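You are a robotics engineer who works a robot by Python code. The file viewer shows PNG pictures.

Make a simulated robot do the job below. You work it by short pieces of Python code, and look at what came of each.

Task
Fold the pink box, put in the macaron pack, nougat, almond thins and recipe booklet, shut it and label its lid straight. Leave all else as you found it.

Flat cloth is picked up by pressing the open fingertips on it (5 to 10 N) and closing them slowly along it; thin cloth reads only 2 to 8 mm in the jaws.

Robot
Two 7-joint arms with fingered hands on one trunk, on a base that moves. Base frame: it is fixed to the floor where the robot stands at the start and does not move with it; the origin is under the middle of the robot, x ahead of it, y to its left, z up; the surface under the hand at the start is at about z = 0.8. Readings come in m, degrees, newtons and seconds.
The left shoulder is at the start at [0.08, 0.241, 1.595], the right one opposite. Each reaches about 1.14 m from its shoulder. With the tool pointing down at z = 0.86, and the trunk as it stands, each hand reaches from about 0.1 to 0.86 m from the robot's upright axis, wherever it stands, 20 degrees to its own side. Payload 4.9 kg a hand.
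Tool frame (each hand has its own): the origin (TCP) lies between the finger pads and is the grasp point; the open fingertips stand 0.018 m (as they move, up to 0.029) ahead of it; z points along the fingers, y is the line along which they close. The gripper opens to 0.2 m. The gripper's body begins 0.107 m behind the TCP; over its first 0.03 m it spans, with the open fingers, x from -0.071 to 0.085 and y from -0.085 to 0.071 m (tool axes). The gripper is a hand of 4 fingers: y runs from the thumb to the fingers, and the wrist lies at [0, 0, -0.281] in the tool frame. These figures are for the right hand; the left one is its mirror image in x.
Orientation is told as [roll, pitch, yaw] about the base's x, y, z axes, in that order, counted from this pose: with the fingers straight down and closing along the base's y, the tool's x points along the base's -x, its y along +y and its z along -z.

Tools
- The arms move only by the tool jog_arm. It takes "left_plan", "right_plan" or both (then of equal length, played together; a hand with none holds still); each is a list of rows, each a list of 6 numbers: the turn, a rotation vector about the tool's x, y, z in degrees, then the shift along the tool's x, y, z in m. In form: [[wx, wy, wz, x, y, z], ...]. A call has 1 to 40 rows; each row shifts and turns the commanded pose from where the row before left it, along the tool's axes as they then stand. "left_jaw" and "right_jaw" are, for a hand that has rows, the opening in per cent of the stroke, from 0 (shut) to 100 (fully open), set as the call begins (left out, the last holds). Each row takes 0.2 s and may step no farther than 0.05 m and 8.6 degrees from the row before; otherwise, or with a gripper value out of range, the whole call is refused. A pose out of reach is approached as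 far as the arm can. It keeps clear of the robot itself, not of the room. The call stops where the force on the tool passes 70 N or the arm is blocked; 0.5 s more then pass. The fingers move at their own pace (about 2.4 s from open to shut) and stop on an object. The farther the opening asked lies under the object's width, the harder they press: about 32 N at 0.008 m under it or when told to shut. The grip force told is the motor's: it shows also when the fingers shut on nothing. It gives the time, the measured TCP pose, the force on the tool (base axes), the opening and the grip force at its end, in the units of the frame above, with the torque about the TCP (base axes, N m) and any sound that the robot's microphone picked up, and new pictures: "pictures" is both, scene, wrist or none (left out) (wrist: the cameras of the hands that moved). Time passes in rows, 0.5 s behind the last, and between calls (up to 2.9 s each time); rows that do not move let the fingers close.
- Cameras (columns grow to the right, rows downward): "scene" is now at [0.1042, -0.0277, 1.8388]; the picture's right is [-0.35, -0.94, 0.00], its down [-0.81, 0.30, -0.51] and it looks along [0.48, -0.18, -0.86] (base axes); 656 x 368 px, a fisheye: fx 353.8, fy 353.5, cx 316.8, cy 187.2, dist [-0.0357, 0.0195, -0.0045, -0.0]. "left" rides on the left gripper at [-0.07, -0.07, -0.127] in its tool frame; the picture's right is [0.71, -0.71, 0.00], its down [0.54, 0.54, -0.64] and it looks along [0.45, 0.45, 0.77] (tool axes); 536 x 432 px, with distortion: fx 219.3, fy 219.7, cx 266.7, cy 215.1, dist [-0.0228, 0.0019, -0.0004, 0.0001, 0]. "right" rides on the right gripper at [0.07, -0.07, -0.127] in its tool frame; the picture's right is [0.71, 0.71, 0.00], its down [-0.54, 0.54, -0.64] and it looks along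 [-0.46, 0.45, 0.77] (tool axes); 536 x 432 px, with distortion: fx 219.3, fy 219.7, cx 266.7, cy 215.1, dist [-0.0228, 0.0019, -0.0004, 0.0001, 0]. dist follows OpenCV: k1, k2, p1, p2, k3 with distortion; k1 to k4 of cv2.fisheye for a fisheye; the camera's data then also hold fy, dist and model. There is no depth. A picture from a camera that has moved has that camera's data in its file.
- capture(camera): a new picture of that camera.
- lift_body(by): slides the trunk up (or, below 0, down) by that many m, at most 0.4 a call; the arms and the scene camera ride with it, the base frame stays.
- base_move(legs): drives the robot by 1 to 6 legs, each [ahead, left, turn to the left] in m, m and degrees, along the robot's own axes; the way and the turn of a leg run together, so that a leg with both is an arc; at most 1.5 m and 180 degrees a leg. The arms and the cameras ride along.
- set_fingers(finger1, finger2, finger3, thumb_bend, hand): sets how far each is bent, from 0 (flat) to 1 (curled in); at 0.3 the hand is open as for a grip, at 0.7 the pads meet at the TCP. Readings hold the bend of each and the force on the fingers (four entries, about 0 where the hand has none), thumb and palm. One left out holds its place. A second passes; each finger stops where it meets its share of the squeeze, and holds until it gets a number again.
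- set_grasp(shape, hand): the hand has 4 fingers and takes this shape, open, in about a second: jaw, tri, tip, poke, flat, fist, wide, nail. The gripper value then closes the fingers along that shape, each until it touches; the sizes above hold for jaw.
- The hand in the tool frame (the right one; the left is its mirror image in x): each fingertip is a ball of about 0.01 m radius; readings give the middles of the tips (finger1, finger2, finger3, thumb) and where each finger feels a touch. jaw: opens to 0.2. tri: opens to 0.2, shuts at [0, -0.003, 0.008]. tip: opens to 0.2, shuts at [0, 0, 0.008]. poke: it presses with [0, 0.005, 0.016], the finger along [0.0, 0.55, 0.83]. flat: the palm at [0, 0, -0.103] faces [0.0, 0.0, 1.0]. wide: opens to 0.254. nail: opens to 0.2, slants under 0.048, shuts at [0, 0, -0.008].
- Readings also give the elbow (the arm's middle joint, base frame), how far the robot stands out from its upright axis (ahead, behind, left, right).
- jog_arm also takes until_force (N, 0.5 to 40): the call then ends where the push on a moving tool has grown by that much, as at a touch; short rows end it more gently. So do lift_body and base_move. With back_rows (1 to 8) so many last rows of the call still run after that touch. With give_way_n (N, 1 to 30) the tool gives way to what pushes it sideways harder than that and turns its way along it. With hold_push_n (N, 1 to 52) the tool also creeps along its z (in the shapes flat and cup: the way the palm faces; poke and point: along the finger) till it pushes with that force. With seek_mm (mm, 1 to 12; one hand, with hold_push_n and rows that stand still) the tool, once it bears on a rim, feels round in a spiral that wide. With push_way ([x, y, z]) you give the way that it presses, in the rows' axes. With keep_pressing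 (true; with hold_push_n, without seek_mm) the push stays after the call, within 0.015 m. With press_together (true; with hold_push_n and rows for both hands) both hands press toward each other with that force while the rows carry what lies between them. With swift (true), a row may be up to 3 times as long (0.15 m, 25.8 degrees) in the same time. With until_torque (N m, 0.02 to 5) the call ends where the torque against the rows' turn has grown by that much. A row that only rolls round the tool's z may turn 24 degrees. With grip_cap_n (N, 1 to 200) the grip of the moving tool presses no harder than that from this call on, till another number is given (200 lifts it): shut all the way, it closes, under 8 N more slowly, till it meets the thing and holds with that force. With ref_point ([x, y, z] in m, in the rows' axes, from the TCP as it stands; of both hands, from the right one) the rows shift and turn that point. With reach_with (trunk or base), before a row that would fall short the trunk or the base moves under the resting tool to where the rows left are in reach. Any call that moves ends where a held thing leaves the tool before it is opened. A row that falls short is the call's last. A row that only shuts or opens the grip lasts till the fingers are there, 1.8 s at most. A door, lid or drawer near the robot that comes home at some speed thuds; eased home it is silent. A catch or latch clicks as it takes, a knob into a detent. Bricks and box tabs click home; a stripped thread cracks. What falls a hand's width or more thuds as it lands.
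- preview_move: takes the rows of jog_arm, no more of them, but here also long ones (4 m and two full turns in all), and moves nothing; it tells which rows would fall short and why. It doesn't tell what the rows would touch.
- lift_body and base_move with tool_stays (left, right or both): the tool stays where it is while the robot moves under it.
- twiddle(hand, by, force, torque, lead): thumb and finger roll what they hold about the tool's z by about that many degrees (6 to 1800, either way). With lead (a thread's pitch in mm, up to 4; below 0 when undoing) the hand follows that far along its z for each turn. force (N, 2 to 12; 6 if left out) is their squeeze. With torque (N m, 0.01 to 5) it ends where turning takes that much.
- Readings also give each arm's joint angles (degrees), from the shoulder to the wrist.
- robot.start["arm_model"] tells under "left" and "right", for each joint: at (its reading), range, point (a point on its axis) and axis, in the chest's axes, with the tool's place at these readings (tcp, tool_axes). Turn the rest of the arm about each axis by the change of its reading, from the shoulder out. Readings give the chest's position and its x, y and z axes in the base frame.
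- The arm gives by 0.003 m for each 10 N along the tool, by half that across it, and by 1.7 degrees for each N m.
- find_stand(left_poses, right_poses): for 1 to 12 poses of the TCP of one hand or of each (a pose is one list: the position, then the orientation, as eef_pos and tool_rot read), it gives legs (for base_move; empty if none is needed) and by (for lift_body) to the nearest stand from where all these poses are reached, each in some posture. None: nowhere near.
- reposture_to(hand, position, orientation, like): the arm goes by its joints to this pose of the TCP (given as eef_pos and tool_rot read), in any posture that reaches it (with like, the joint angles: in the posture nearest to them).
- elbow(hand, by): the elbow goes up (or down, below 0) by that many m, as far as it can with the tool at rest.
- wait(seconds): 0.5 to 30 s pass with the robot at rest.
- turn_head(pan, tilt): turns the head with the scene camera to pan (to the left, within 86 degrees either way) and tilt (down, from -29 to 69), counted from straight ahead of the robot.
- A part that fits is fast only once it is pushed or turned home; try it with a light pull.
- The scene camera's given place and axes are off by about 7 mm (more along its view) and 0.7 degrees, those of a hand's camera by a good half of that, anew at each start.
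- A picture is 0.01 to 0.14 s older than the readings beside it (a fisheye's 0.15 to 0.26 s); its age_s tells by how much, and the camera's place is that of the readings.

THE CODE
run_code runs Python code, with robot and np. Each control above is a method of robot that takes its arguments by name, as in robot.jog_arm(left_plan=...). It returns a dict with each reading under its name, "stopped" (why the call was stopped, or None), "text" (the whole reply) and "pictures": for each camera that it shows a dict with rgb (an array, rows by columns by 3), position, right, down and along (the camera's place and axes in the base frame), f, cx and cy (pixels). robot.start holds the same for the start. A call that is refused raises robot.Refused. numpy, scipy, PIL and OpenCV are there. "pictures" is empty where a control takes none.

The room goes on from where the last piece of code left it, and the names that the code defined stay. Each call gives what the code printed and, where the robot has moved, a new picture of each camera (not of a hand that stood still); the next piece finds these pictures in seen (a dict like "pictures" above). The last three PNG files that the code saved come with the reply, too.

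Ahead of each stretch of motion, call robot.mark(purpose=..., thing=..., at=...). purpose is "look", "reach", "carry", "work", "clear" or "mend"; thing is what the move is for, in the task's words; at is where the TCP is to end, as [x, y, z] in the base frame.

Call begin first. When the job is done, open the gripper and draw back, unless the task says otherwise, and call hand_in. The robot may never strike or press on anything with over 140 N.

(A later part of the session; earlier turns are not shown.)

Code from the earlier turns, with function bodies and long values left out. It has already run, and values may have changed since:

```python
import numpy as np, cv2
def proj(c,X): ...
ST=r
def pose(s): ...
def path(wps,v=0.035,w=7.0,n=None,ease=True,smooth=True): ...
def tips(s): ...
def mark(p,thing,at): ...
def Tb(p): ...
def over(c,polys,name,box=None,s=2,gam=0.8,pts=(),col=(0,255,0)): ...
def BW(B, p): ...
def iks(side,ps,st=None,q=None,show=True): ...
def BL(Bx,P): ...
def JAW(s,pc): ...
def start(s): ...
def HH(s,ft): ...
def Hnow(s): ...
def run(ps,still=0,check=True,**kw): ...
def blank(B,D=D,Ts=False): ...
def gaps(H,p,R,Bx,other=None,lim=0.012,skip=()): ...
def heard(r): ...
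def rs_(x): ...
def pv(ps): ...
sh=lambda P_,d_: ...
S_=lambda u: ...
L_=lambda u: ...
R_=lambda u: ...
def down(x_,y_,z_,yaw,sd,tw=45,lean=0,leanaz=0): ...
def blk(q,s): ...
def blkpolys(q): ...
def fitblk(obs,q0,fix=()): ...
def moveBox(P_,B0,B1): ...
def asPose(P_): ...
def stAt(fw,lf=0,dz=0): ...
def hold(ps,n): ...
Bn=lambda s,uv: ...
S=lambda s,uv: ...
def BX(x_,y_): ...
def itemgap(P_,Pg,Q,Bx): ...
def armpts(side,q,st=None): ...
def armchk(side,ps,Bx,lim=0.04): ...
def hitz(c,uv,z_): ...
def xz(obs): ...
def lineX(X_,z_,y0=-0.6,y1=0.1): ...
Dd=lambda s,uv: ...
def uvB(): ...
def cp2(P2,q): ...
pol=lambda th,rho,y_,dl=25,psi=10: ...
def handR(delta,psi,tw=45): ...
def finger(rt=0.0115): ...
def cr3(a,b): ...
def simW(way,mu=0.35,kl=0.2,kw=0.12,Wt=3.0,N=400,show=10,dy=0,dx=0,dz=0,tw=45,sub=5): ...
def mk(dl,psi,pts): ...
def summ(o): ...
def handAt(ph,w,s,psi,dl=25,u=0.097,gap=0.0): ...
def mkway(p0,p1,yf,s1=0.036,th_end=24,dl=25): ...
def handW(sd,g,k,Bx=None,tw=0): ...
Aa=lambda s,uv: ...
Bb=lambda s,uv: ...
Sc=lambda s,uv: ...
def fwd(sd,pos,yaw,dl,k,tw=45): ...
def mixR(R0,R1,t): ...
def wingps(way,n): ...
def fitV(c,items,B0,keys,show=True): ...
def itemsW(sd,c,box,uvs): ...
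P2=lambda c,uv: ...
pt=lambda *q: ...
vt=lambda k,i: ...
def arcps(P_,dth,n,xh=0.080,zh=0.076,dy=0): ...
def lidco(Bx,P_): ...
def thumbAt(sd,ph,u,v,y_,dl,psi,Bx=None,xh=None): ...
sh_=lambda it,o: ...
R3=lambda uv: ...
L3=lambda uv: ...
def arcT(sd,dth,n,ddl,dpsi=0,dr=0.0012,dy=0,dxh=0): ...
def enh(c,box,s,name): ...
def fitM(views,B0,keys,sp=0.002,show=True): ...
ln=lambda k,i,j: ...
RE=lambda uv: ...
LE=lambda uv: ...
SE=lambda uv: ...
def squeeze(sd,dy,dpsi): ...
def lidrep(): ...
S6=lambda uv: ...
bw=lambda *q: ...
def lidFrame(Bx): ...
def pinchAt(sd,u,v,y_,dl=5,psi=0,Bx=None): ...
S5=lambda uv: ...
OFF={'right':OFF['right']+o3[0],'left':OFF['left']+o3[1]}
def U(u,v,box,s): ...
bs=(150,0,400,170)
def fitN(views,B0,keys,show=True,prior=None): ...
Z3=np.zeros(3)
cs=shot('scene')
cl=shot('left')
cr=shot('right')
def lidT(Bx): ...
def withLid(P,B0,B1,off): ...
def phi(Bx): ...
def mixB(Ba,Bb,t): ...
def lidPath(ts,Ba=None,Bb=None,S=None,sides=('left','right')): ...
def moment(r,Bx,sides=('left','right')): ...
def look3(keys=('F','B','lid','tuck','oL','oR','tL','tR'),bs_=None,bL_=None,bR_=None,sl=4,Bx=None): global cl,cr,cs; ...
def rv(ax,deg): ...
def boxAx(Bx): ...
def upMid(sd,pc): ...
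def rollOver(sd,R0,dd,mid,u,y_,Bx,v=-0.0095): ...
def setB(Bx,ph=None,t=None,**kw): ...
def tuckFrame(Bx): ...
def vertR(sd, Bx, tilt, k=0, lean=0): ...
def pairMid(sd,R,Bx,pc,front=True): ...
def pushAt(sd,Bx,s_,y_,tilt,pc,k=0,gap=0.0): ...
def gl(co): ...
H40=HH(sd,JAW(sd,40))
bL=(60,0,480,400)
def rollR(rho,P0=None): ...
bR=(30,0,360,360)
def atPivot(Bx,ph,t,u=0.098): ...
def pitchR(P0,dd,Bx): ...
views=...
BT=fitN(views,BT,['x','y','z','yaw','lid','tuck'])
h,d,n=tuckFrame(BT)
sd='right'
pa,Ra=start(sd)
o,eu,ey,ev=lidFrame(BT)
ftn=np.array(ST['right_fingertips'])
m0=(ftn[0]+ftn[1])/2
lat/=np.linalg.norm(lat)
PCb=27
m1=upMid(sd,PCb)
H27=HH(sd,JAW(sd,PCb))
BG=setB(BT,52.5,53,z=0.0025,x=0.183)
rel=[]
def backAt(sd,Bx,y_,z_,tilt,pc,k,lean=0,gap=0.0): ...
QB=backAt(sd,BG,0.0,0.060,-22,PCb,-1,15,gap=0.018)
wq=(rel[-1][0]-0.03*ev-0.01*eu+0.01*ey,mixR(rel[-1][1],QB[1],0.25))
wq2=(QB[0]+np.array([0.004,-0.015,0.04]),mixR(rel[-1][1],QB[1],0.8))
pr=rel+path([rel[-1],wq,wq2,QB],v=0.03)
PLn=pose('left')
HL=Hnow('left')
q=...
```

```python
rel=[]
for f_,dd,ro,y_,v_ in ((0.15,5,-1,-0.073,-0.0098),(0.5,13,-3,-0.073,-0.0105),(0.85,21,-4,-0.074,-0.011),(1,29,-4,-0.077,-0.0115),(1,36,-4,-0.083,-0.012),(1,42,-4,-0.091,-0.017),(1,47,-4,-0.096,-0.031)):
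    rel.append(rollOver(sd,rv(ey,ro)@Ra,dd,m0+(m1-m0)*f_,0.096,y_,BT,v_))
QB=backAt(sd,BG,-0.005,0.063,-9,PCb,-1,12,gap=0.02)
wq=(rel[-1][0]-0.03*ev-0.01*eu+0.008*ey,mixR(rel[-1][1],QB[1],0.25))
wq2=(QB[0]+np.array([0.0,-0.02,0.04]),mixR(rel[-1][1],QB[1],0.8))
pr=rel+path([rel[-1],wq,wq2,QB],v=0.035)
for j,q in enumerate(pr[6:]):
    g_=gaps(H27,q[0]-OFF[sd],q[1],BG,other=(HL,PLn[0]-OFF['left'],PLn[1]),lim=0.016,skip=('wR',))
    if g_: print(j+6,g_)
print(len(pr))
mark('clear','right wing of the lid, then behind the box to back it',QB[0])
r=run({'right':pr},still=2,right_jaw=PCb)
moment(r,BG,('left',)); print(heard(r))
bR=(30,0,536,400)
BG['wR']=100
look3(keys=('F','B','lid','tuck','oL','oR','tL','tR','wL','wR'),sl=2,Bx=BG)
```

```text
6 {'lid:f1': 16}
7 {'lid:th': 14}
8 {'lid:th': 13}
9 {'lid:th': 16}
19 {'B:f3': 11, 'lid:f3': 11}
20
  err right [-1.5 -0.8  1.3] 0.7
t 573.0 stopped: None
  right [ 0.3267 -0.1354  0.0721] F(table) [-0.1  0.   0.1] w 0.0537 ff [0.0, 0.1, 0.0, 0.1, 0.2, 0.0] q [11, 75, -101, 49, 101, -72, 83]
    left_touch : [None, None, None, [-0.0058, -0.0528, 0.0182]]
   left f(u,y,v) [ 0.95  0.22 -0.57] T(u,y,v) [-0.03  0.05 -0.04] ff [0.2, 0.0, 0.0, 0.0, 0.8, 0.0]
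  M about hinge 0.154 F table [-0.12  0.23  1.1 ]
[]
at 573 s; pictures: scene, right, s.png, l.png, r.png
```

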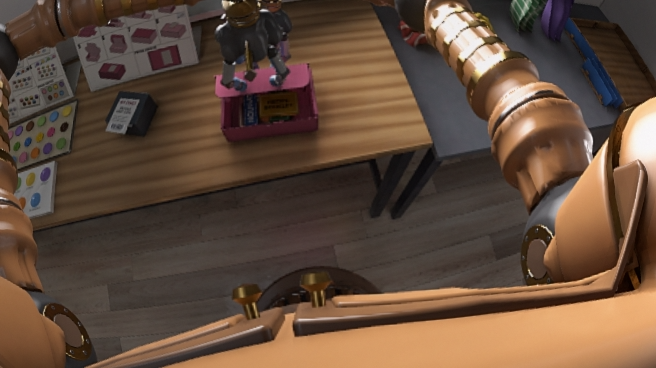

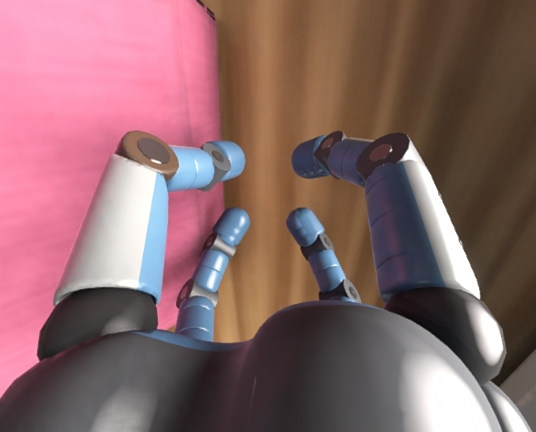

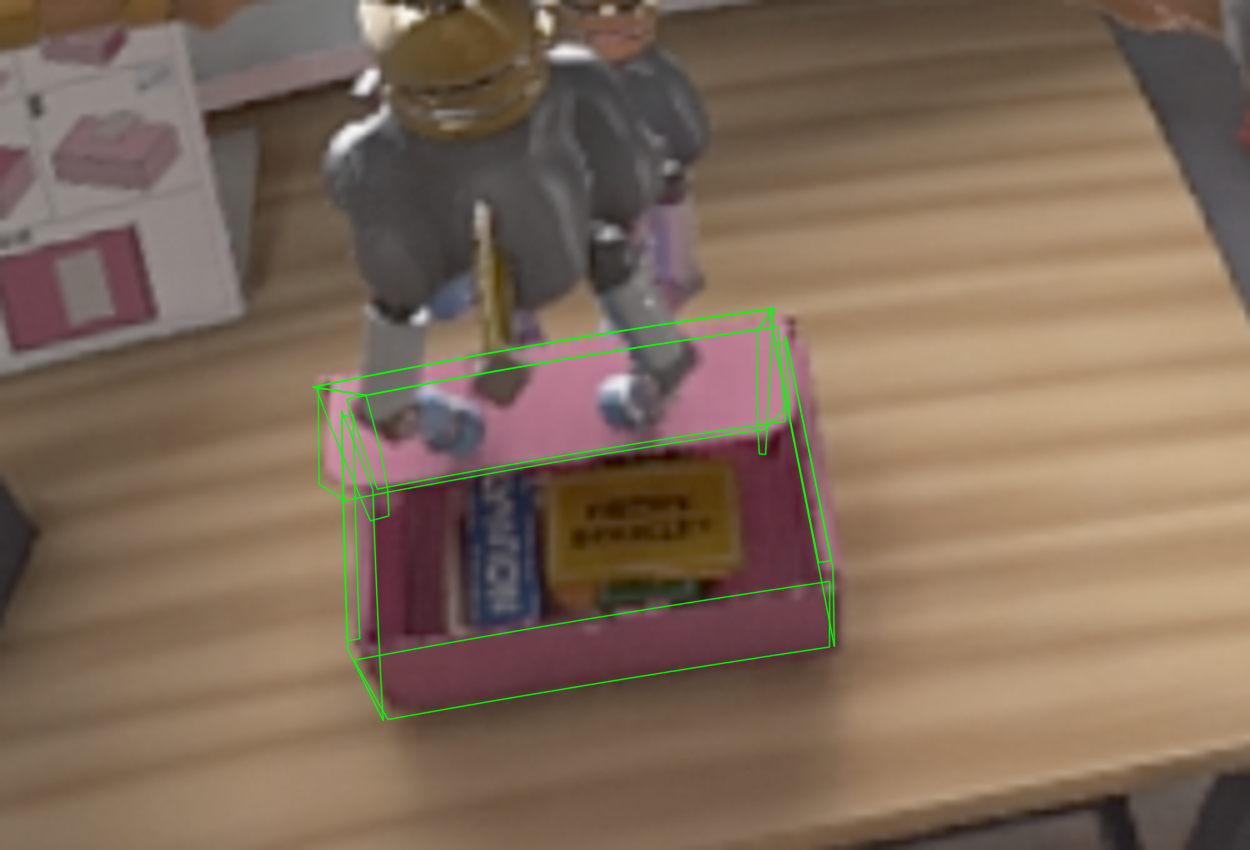

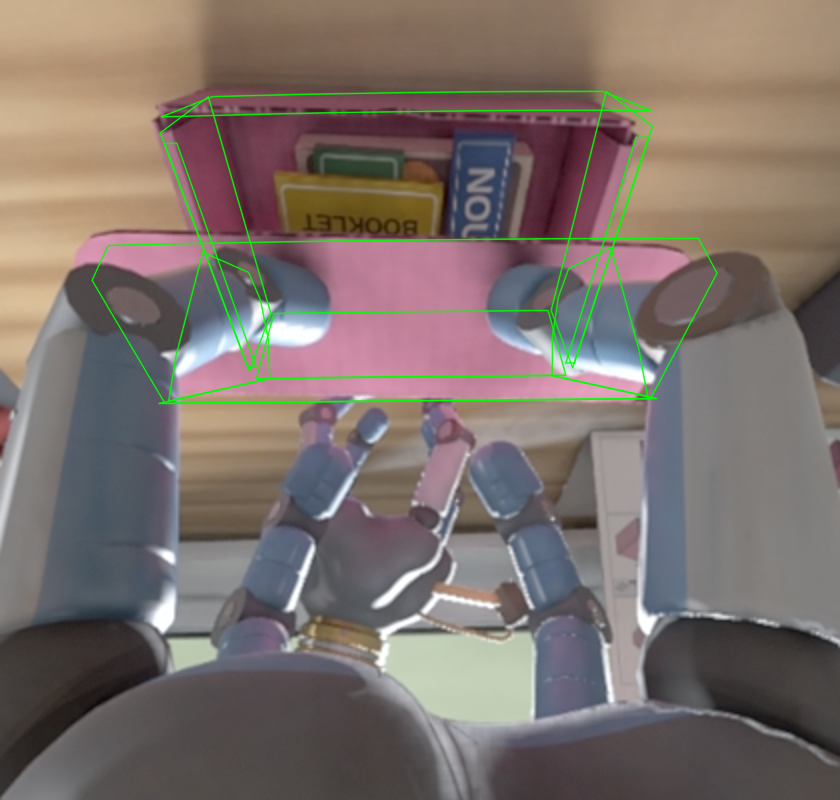

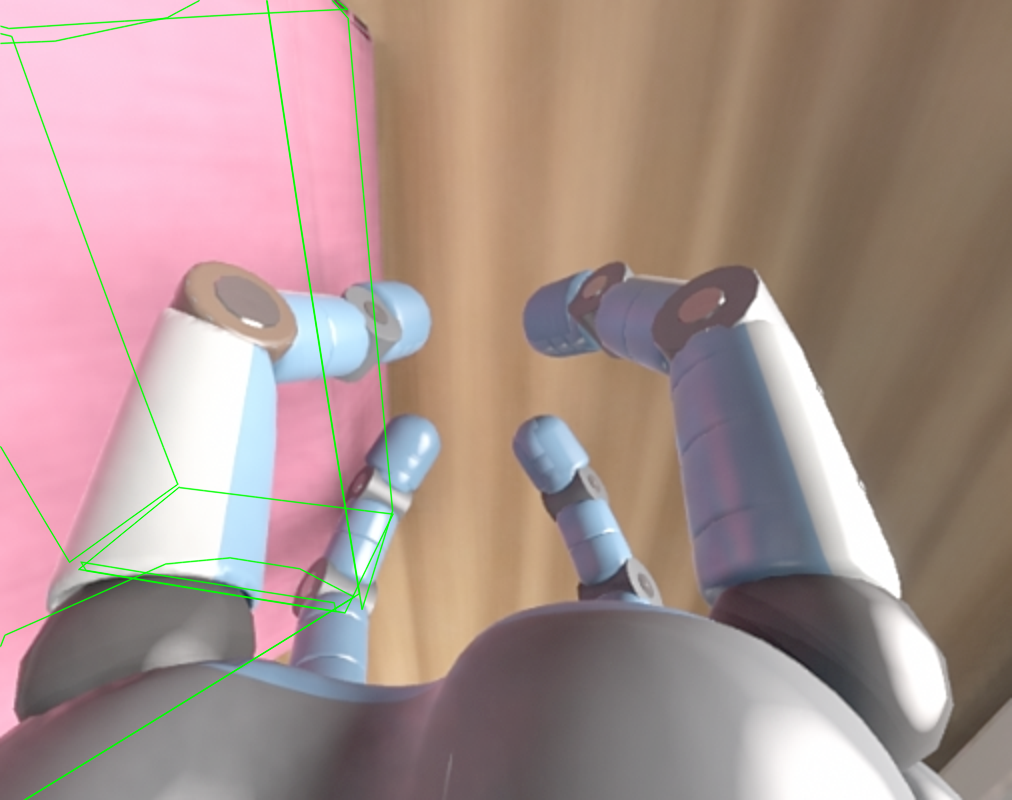

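```python
views=[(cs,Z3,1.0,[('v','base',1,U(393,708,bs,5)),('v','base',0,U(835,655,bs,5)),('v','F',2,U(358,648,bs,5)),('v','F',1,U(838,590,bs,5)),('l','tuck',2,3,U(550,466,bs,5))]),
 (cr,OFF['right'],0.5,[('v','base',2,U(372,38,bR,2)),('l','base',2,3,U(380,250,bR,2))]),
 (cl,OFF['left'],0.6,[('v','F',1,U(160,108,bL,2)),('v','F',2,U(635,123,bL,2)),('l','tuck',2,3,U(150,232,bL,2)),('l','tuck',2,3,U(620,246,bL,2)),('l','lid',1,2,U(220,397,bL,2)),('l','lid',1,2,U(600,402,bL,2))])]
BG=fitN(views,BG,['x','y','yaw','lid','tuck']); print(phi(BG), BG['F'],BG['B'])
h,d,n=tuckFrame(BG)
print('left tips (s,n,y)',np.round([[ (t_-OFF['left']-h)@d,(t_-OFF['left']-h)@n,BL(BG,t_-OFF['left'])[1]] for t_ in tips('left')],4).tolist())
print('right tips',np.round([BL(BG,t_-OFF['right']) for t_ in tips('right')],4).tolist())
bl=blank(BG); polys=[bl[k] for k in ('F','B','lid','tuck','oL','oR','tL','tR')]
over(cs,[], 's.png', box=(200,40,340,160), s=9, gam=0.6)
over(cl,[p+OFF['left'] for p in polys], 'l.png', box=(80,30,440,230), s=3.5, gam=0.6)
over(cr,[p+OFF['right'] for p in polys], 'r.png', box=(120,0,300,340), s=3, gam=1.5)
```

```text
{'x': 0.1848, 'y': -0.1273, 'yaw': -5.3517, 'lid': 44.9283, 'tuck': 53.2319}
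[-1.3 -0.2  0.8 -1.  -0.1 -0.3 -0.7 -0.9 -0.3 -1.1  0.3 -1.  -1.8  0.4
  1.6  1.3  0.1  0.1  0.4 -0.5]
51.7 85.15861476293058 83.35627389333258
left tips (s,n,y) [[0.0501, 0.0168, -0.0302], [-0.0201, 0.0255, -0.0261], [-0.0174, 0.0262, 0.0446], [0.0529, 0.0181, 0.0412]]
right tips [[0.1649, 0.0341, 0.0571], [0.1651, -0.0178, 0.0476], [0.1148, -0.0202, 0.0555], [0.1129, 0.0306, 0.0662]]
at 573 s; pictures: s.png, l.png, r.png
```

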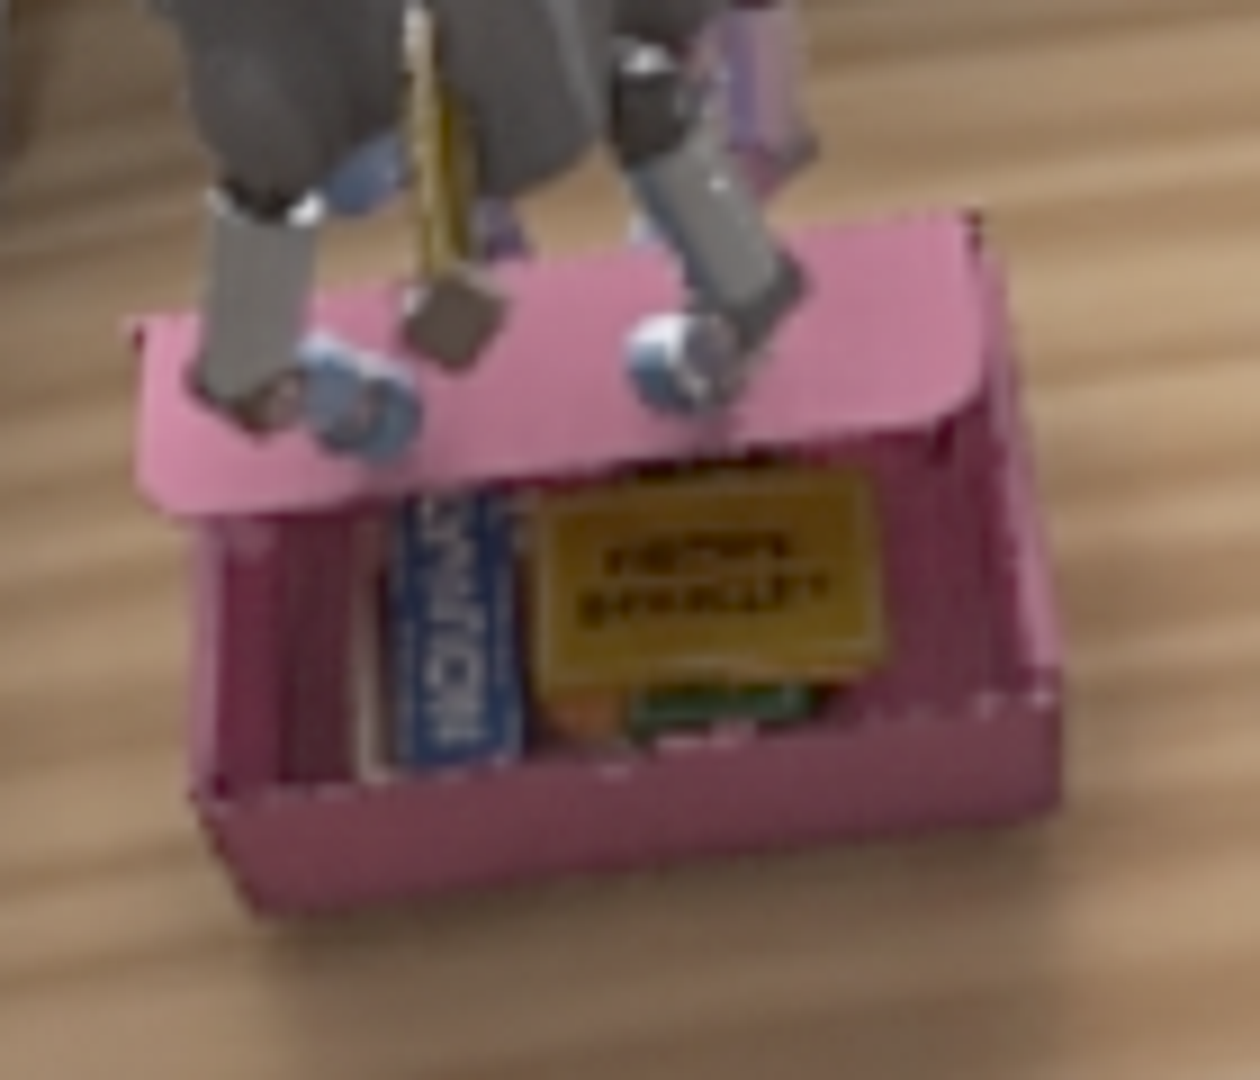

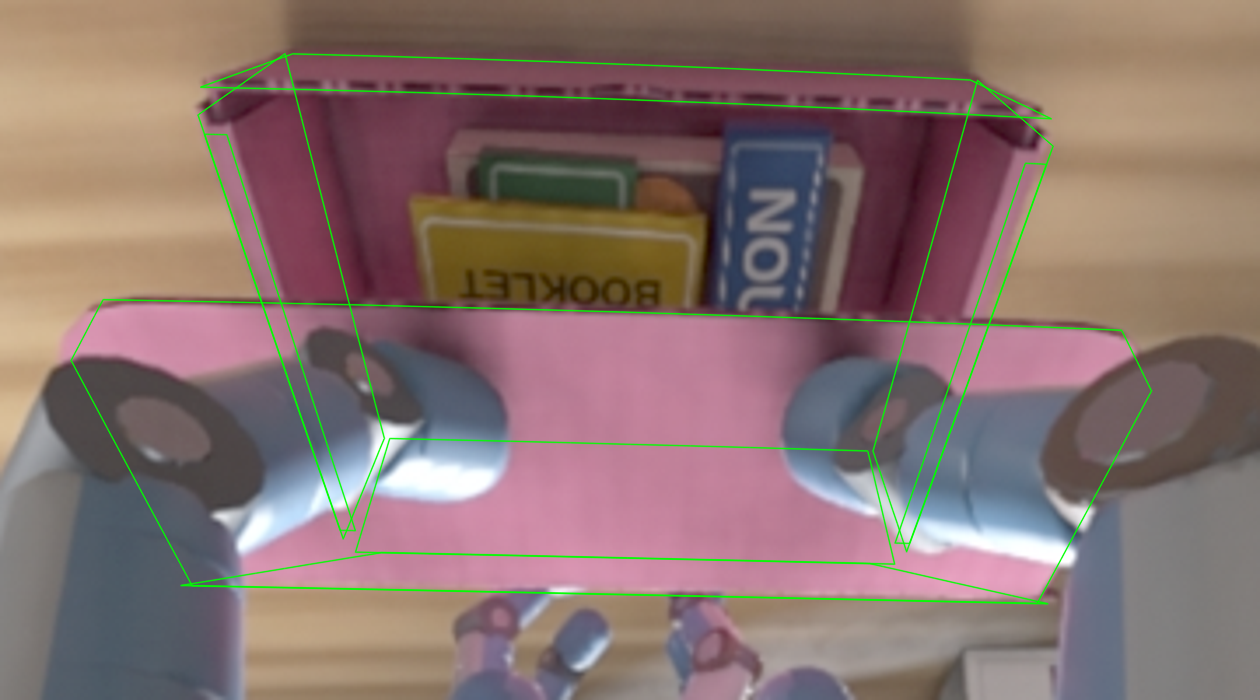

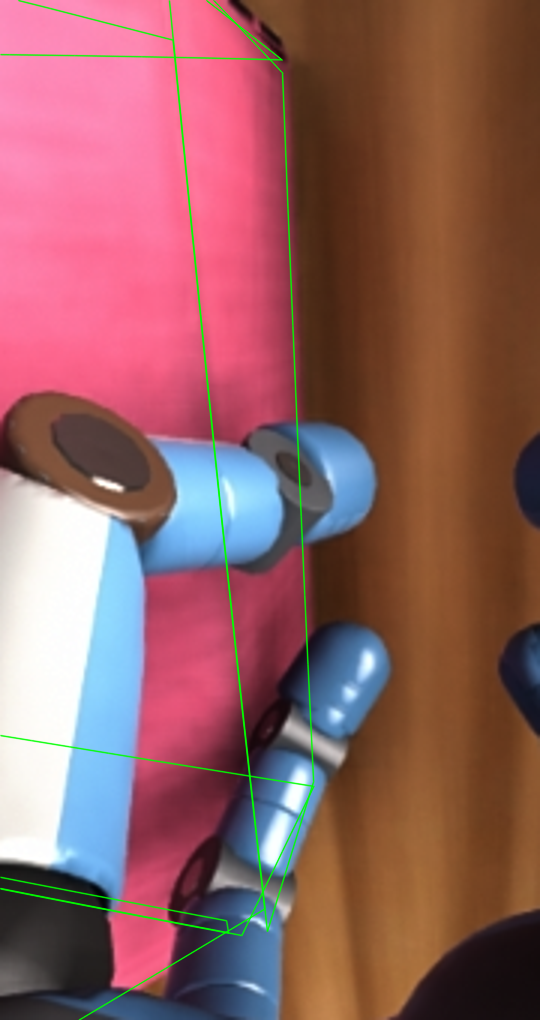

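```python
def fitC(views,B0,keys,extra):
    from scipy.optimize import least_squares
    B_=dict(B0)
    def mk(x):
        Bx=dict(B0)
        for k,d_ in zip(keys,x): Bx[k]=B0[k]+d_*(0.001 if k in('x','y','z') else 1)
        return Bx
    def res(x):
        Bx=mk(x); bl=blank(Bx); out=[]
        for c,off,wt,items in views:
            for it in items:
                if it[0]=='v': out+=list(wt*(proj(c,(bl[it[1]][it[2]]+off)[None])[0]-np.array(it[3])))
                else:
                    a=bl[it[1]][it[2]]+off; b=bl[it[1]][it[3]]+off
                    q_=proj(c,a+(b-a)*np.linspace(-0.1,1.1,121)[:,None]); uv=np.array(it[4])
                    i=int(np.clip(np.argmin(np.linalg.norm(q_-uv,axis=1)),1,119)); d_=q_[i+1]-q_[i-1]; d_/=np.linalg.norm(d_)
                    out.append(wt*(d_[0]*(uv-q_[i])[1]-d_[1]*(uv-q_[i])[0]))
        return np.array(out+list(extra(Bx))+list(x*0.02))
    r_=least_squares(res,np.zeros(len(keys))); Bx=mk(r_.x)
    print({k:round(float(Bx[k]),4) for k in keys},'phi',phi(Bx)); print(np.round(r_.fun[:-len(keys)],1)); return Bx
def onTuck(Bx):
    h_,d_,n_=tuckFrame(Bx); T_=tips('left')-OFF['left']; return [1500*(min((T_[0]-h_)@n_,(T_[3]-h_)@n_)-0.0115)]
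BG=fitC(views,BG,['x','y','yaw','lid','tuck'],onTuck)
h,d,n=tuckFrame(BG)
print('left tips (s,n,y)',np.round([[ (t_-OFF['left']-h)@d,(t_-OFF['left']-h)@n,BL(BG,t_-OFF['left'])[1]] for t_ in tips('left')],4).tolist())
def rearV(Bx,s_,y_,tilt):
    q=pushAt('left',Bx,s_,y_,tilt,40); o_,eu_,ey_,ev_=lidFrame(Bx); c_=q[0]+q[1]@pairMid('left',q[1],Bx,40,False)-OFF['left']-o_
    return c_@eu_,c_@ev_
def tiltFor(Bx,s_,g):
    from scipy.optimize import brentq
    return brentq(lambda tl: -rearV(Bx,s_,0,tl)[1]-0.0115-g,-30,70)
for ph,t_,s_ in ((52,56,0.051),(50,68,0.0495),(47,79,0.048),(43,87,0.047),(38,92,0.046),(33,95,0.045),(27,95,0.044),(20,95,0.043)):
    Bx=setB(BG,ph,t_); tl=tiltFor(Bx,s_,0.008); print(ph,t_,round(tl,1),np.round(rearV(Bx,s_,0,tl),3))
```

```text
{'x': 0.1841, 'y': -0.1273, 'yaw': -5.4121, 'lid': 45.3556, 'tuck': 47.0998} phi 51.3
[-1.3  0.   0.9 -0.7 -0.2 -0.1 -0.7 -0.6 -1.5 -1.5  0.4 -1.3 -1.9 -0.3
  1.8  0.9 -1.2 -1.3  1.6  0.6  1.6]
left tips (s,n,y) [[0.0499, 0.0126, -0.0303], [-0.0191, 0.0282, -0.026], [-0.0162, 0.0286, 0.0446], [0.0528, 0.0136, 0.0412]]
52 56 0.0 [ 0.148 -0.02 ]
Traceback (most recent call last):
  File "code407", line 34, in <module>
    Bx=setB(BG,ph,t_); tl=tiltFor(Bx,s_,0.008); print(ph,t_,round(tl,1),np.round(rearV(Bx,s_,0,tl),3))
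                          ~~~~~~~^^^^^^^^^^^^^
  File "code407", line 32, in tiltFor
    return brentq(lambda tl: -rearV(Bx,s_,0,tl)[1]-0.0115-g,-30,70)
ValueError: f(a) and f(b) must have different signs
at 573 s; pictures: none, as the robot has not moved
```

```python
def tiltFor(Bx,s_,g):
    from scipy.optimize import brentq
    return brentq(lambda tl: -rearV(Bx,s_,0,tl)[1]-0.0115-g,-40,90-phi(Bx))
QB1=backAt('right',BG,0.003,0.063,-9,PCb,-1,12,gap=0.0035)
print(gaps(H27,QB1[0]-OFF['right'],QB1[1],BG,lim=0.01))
seqs=[]
for ph,t_,s_,g_ in ((51,52,0.051,0.016),(50,62,0.0505,0.014),(48,73,0.0495,0.012),(45,82,0.0485,0.010),(41,89,0.0475,0.008),(37,93,0.0465,0.007),(33,96,0.0455,0.006),(27,96,0.0445,0.003),(20,96,0.0435,0.0)):
    Bx=setB(BG,ph,t_); tl=tiltFor(Bx,s_,g_); q=pushAt('left',Bx,s_,0.004,tl,40); seqs.append(q)
    print(ph,t_,round(tl,1),np.round(rearV(Bx,s_,0,tl),3),gaps(H40,q[0]-OFF['left'],q[1],Bx,other=(H27,QB1[0]-OFF['right'],QB1[1]),lim=0.015,skip=('wL','wR','tuck')),end=' '); iks('left',seqs)
```

```text
{'B:f3': -3, 'B:th': 0, 'lid:f3': -3, 'lid:th': 0}
51 52 8.7 [ 0.158 -0.028] {'lid:f2': 15, 'lid:f3': 15} left ik [  27.   91. -103.  109.   78.  -76.   34.] err 0.0002
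50 62 16.9 [ 0.159 -0.026] {'lid:f2': 13, 'lid:f3': 13} left ik [  28.   92. -106.  116.   67.  -74.   43.] err 0.0002
48 73 25.2 [ 0.158 -0.023] {'lid:f2': 11, 'lid:f3': 11} left ik [  28.   91. -110.  121.   54.  -74.   52.] err 0.0002
45 82 29.2 [ 0.152 -0.022] {'lid:f2': 9, 'lid:f3': 9} left ik [  28.   90. -112.  123.   47.  -75.   56.] err 0.0002
41 89 29.9 [ 0.142 -0.019] {'lid:f2': 6, 'lid:f3': 6} left ik [  28.   88. -114.  123.   44.  -75.   57.] err 0.0002
37 93 30.9 [ 0.136 -0.018] {'lid:f2': 6, 'lid:f3': 6} left ik [  27.   87. -115.  123.   41.  -75.   58.] err 0.0002
33 96 31.6 [ 0.13  -0.017] {'lid:f2': 4, 'lid:f3': 4} left ik [  27.   86. -117.  123.   39.  -75.   59.] err 0.0002
27 96 30.9 [ 0.122 -0.014] {'lid:f2': 1, 'lid:f3': 1} left ik [  27.   85. -118.  122.   38.  -75.   59.] err 0.0002
20 96 32.2 [ 0.117 -0.012] {'F:f1': 2, 'F:th': 2, 'lid:f2': -1, 'lid:f3': -1} left ik [  27.   83. -120.  121.   34.  -75.   61.] err 0.0002
at 573 s; pictures: none, as the robot has not moved
```

```python
sched=[(51,48,0.0513,8),(51,50,0.0513,9),(51,54,0.051,11),(50,63,0.0505,16),(48,73,0.0495,22),(45,82,0.0485,27),(41,89,0.0475,30),(37,93,0.0465,32),(34,95,0.046,33),(33,96,0.0455,33)]
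ps={'left':[pushAt('left',setB(BG,a_,t_),s_,0.0045,tl,40) for a_,t_,s_,tl in sched]}
pr=path([start('right'),QB1],n=3); ps['right']=pr+[QB1]*(len(sched)-3)
print(np.round((ps['left'][0][0]-start('left')[0])*1000,1))
mark('work','lid and tuck flap of the pink box',pushAt('left',setB(BG,20,95),0.0435,0.004,32,40)[0])
r=run(ps,still=2)
BT=setB(BG,33,96); moment(r,BT,('left',)); moment(r,BT,('right',))
bL=(0,0,536,400)
look3(keys=('F','B','lid','tuck','oL','oR','tL','tR'),sl=2,Bx=BT)
```

```text
[-0.2 -1.3 -3.3]
  err left [0.1 1.1 2.1] 0.2
  err right [1.  0.2 1.4] 0.4
t 575.9 stopped: None
  left [ 0.1402 -0.1169  0.1576] F(table) [-2.5 -0.3  1.7] w 0.0799 ff [0.0, 0.0, 0.0, 0.0, 2.7, 0.0] q [28, 86, -117, 124, 36, -77, 60]
  right [ 0.314  -0.1372  0.0741] F(table) [ 2.  -0.7  1. ] w 0.0541 ff [0.0, 0.0, 1.9, 0.1, 0.0, 0.0] q [13, 76, -102, 54, 100, -70, 89]
    left_touch : [None, None, None, [-0.0039, -0.0525, 0.0187]]
    right_touch : [None, None, [-0.0648, -0.0076, -0.0056], None]
   left f(u,y,v) [ 2.99 -0.55 -0.12] T(u,y,v) [ 0.04  0.14 -0.15] ff [0.0, 0.0, 0.0, 0.0, 2.7, 0.0]
  M about hinge 0.18 F table [-2.49 -0.32  1.73]
   right f(u,y,v) [-1.18 -0.53 -1.92] T(u,y,v) [ 0.12  0.04 -0.04] ff [0.0, 0.0, 1.9, 0.1, 0.0, 0.0]
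  M about hinge -0.014 F table [ 1.98 -0.72  0.97]
at 576 s; pictures: scene, right, left, s.png, l.png, r.png
```

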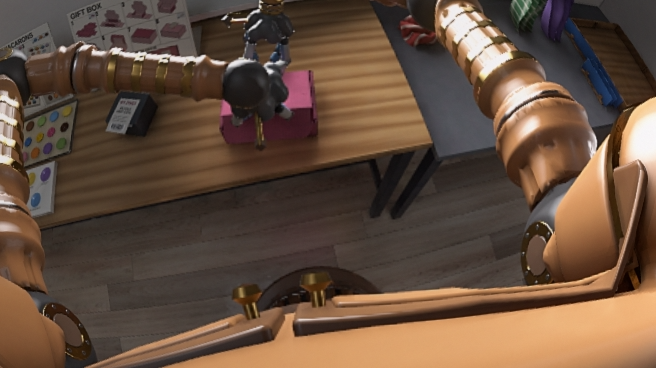

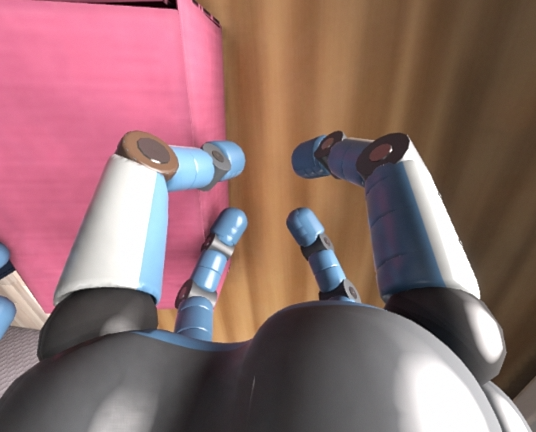

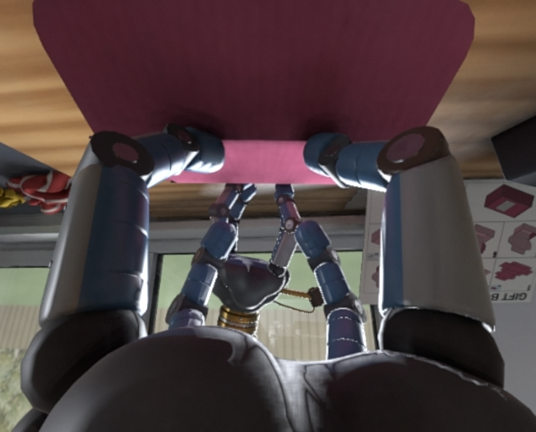

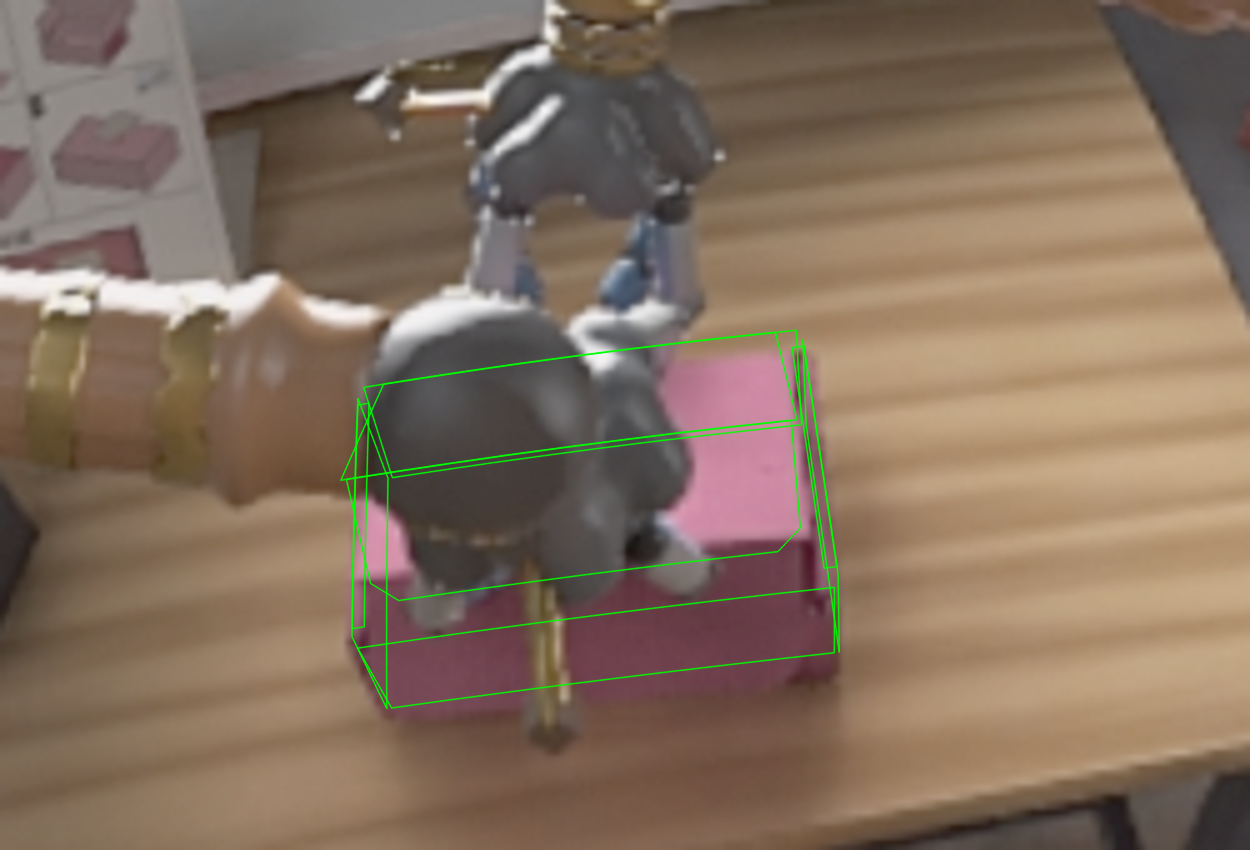

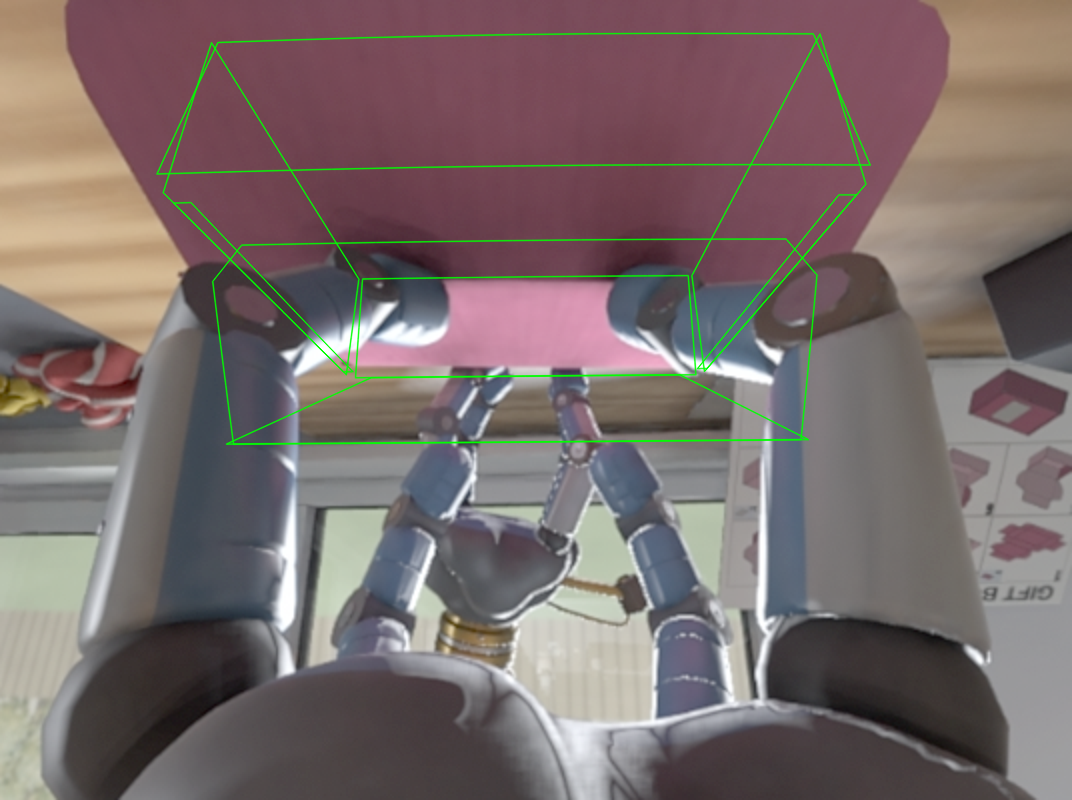

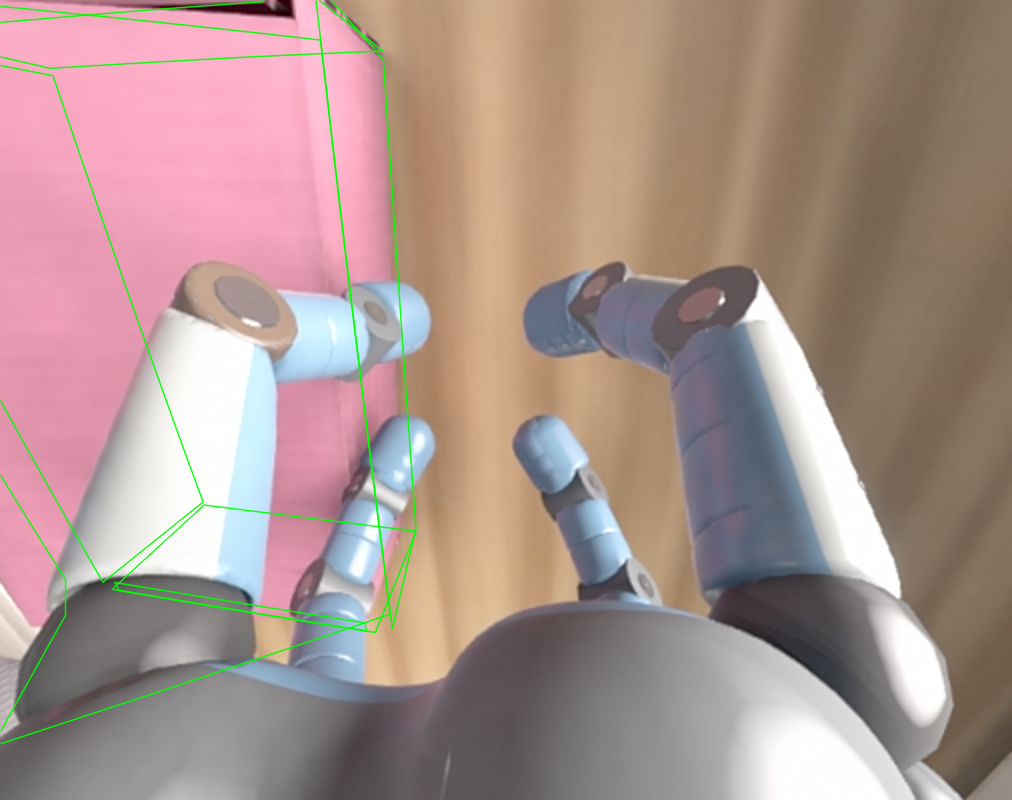

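```python
views=[(cs,Z3,1.0,[('v','base',1,U(390,715,bs,5)),('v','base',0,U(838,675,bs,5)),('v','lid',1,U(812,540,bs,5)),('v','lid',2,U(355,582,bs,5)),('l','lid',0,3,U(720,358,bs,5))]),
 (cr,OFF['right'],0.5,[('v','base',2,U(383,52,bR,2)),('l','base',2,3,U(398,250,bR,2)),('l','lid',0,3,U(300,60,bR,2)),('l','lid',0,3,U(322,250,bR,2)),('l','lid',2,3,U(100,9,bR,2))]),
 (cl,OFF['left'],0.6,[('l','tuck',0,1,U(88,110,bL,2)),('l','tuck',0,1,U(168,245,bL,2)),('l','tuck',4,5,U(930,110,bL,2)),('l','tuck',4,5,U(865,236,bL,2)),('l','lid',1,2,U(520,280,bL,2)),('v','lid',1,U(182,272,bL,2)),('l','lid',0,3,U(520,367,bL,2))])]
BT=fitC(views,setB(BG,20,52),['x','y','yaw','lid','tuck','B'],onTuck)
h,d,n=tuckFrame(BT)
print('left tips (s,n,y)',np.round([[ (t_-OFF['left']-h)@d,(t_-OFF['left']-h)@n,BL(BT,t_-OFF['left'])[1]] for t_ in tips('left')],4).tolist())
print('left tips box',np.round([BL(BT,t_-OFF['left']) for t_ in tips('left')],4).tolist())
print('right tips',np.round([BL(BT,t_-OFF['right']) for t_ in tips('right')],4).tolist())
print('tuck tip',np.round(BL(BT,h+0.071*d),4),'corner',np.round(BL(BT,h),4))
look3(keys=('F','B','lid','tuck','oL','oR','tL','tR'),sl=2,Bx=BT)
```

```text
{'x': 0.1807, 'y': -0.1257, 'yaw': -6.8415, 'lid': 77.0827, 'tuck': 34.6873, 'B': 89.4387} phi 13.5
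[-1.8 -1.1 -0.7 -2.4 -2.2 -1.   0.3  0.3 -0.5 -0.4  0.3 -1.7  2.6  2.1
 -6.9 -1.  -2.7  2.  -1.   0.2  3.2  2.2 -0.7 -0.1]
left tips (s,n,y) [[-0.0074, 0.0114, -0.0336], [-0.0766, 0.0264, -0.0309], [-0.0752, 0.0275, 0.0398], [-0.006, 0.0131, 0.0378]]
left tips box [[-0.0673, -0.0336, 0.1257], [-0.0082, -0.0309, 0.1647], [-0.0099, 0.0398, 0.1652], [-0.0693, 0.0378, 0.1267]]
right tips [[0.1574, 0.0327, 0.0591], [0.1562, -0.0192, 0.0495], [0.1038, -0.0214, 0.0567], [0.1054, 0.0305, 0.0683]]
tuck tip [-0.1363  0.      0.0867] corner [-0.0701  0.      0.1124]
at 576 s; pictures: s.png, l.png, r.png
```

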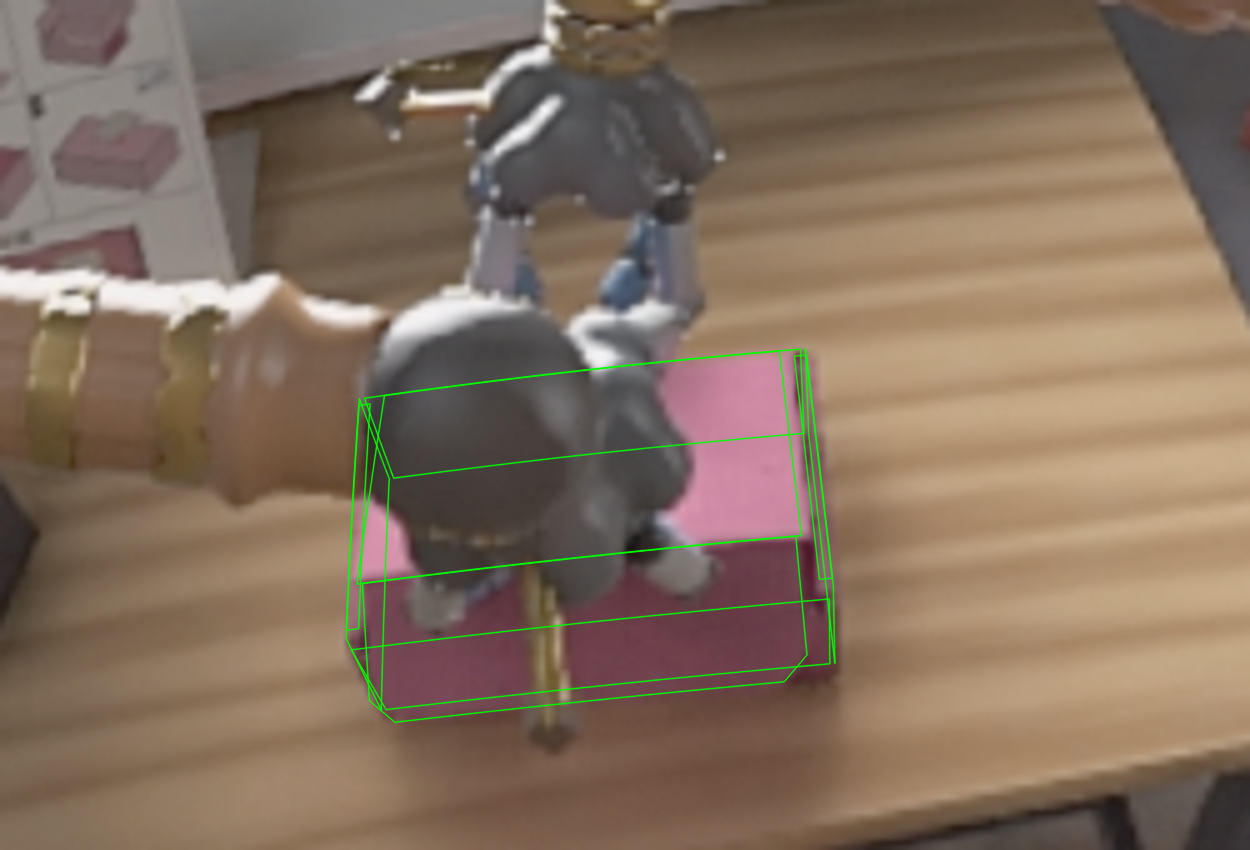

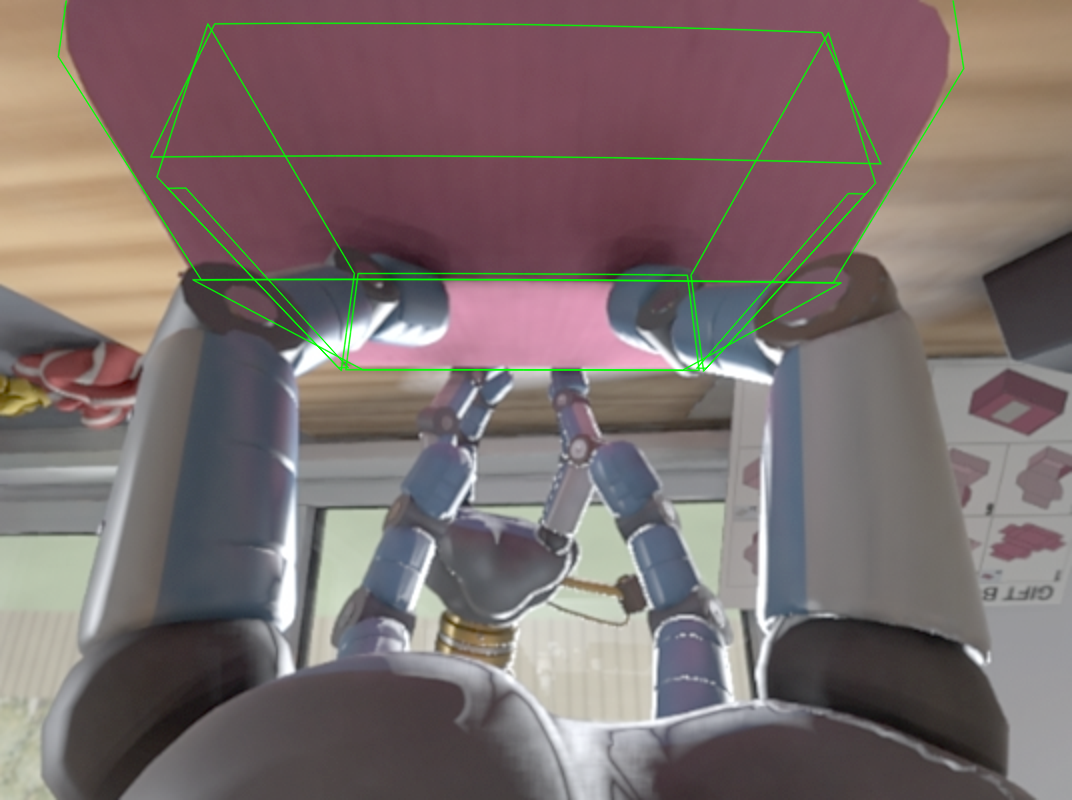

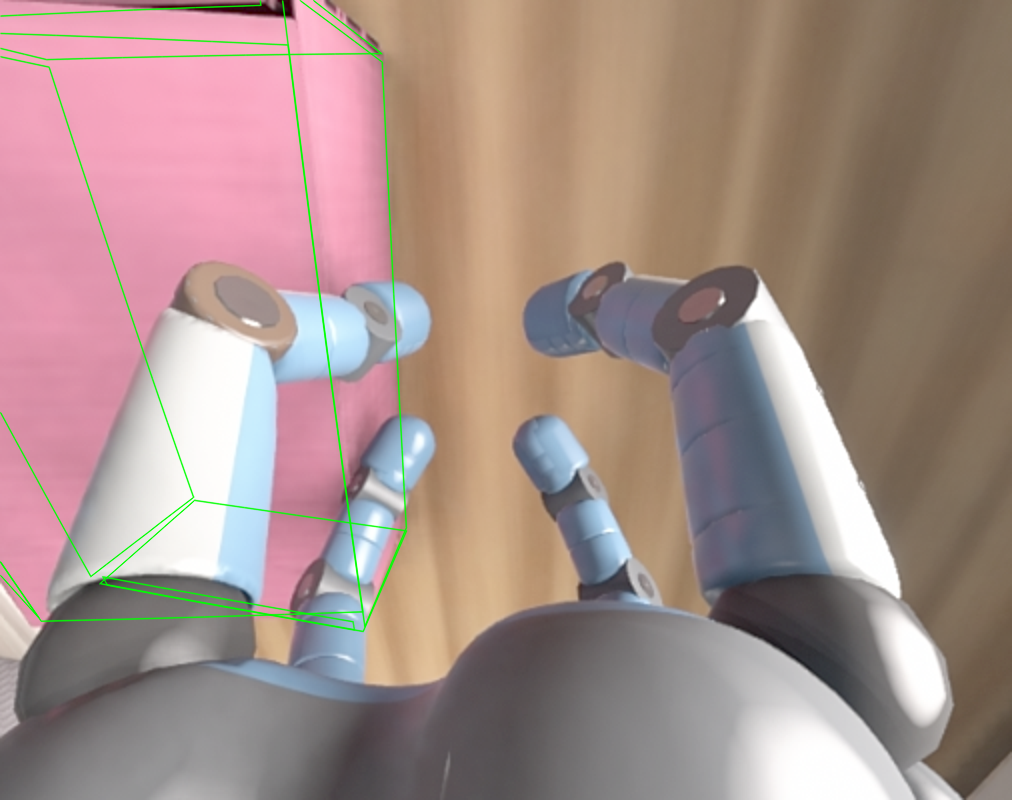

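```python
over(cs,[], 's.png', box=(200,55,340,165), s=9, gam=0.45)
enh(cs,(200,55,340,165),9,'l.png')
over(cr,[], 'r.png', box=(150,0,260,180), s=6, gam=1.6)
```

```text
at 576 s; pictures: s.png, l.png, r.png
```

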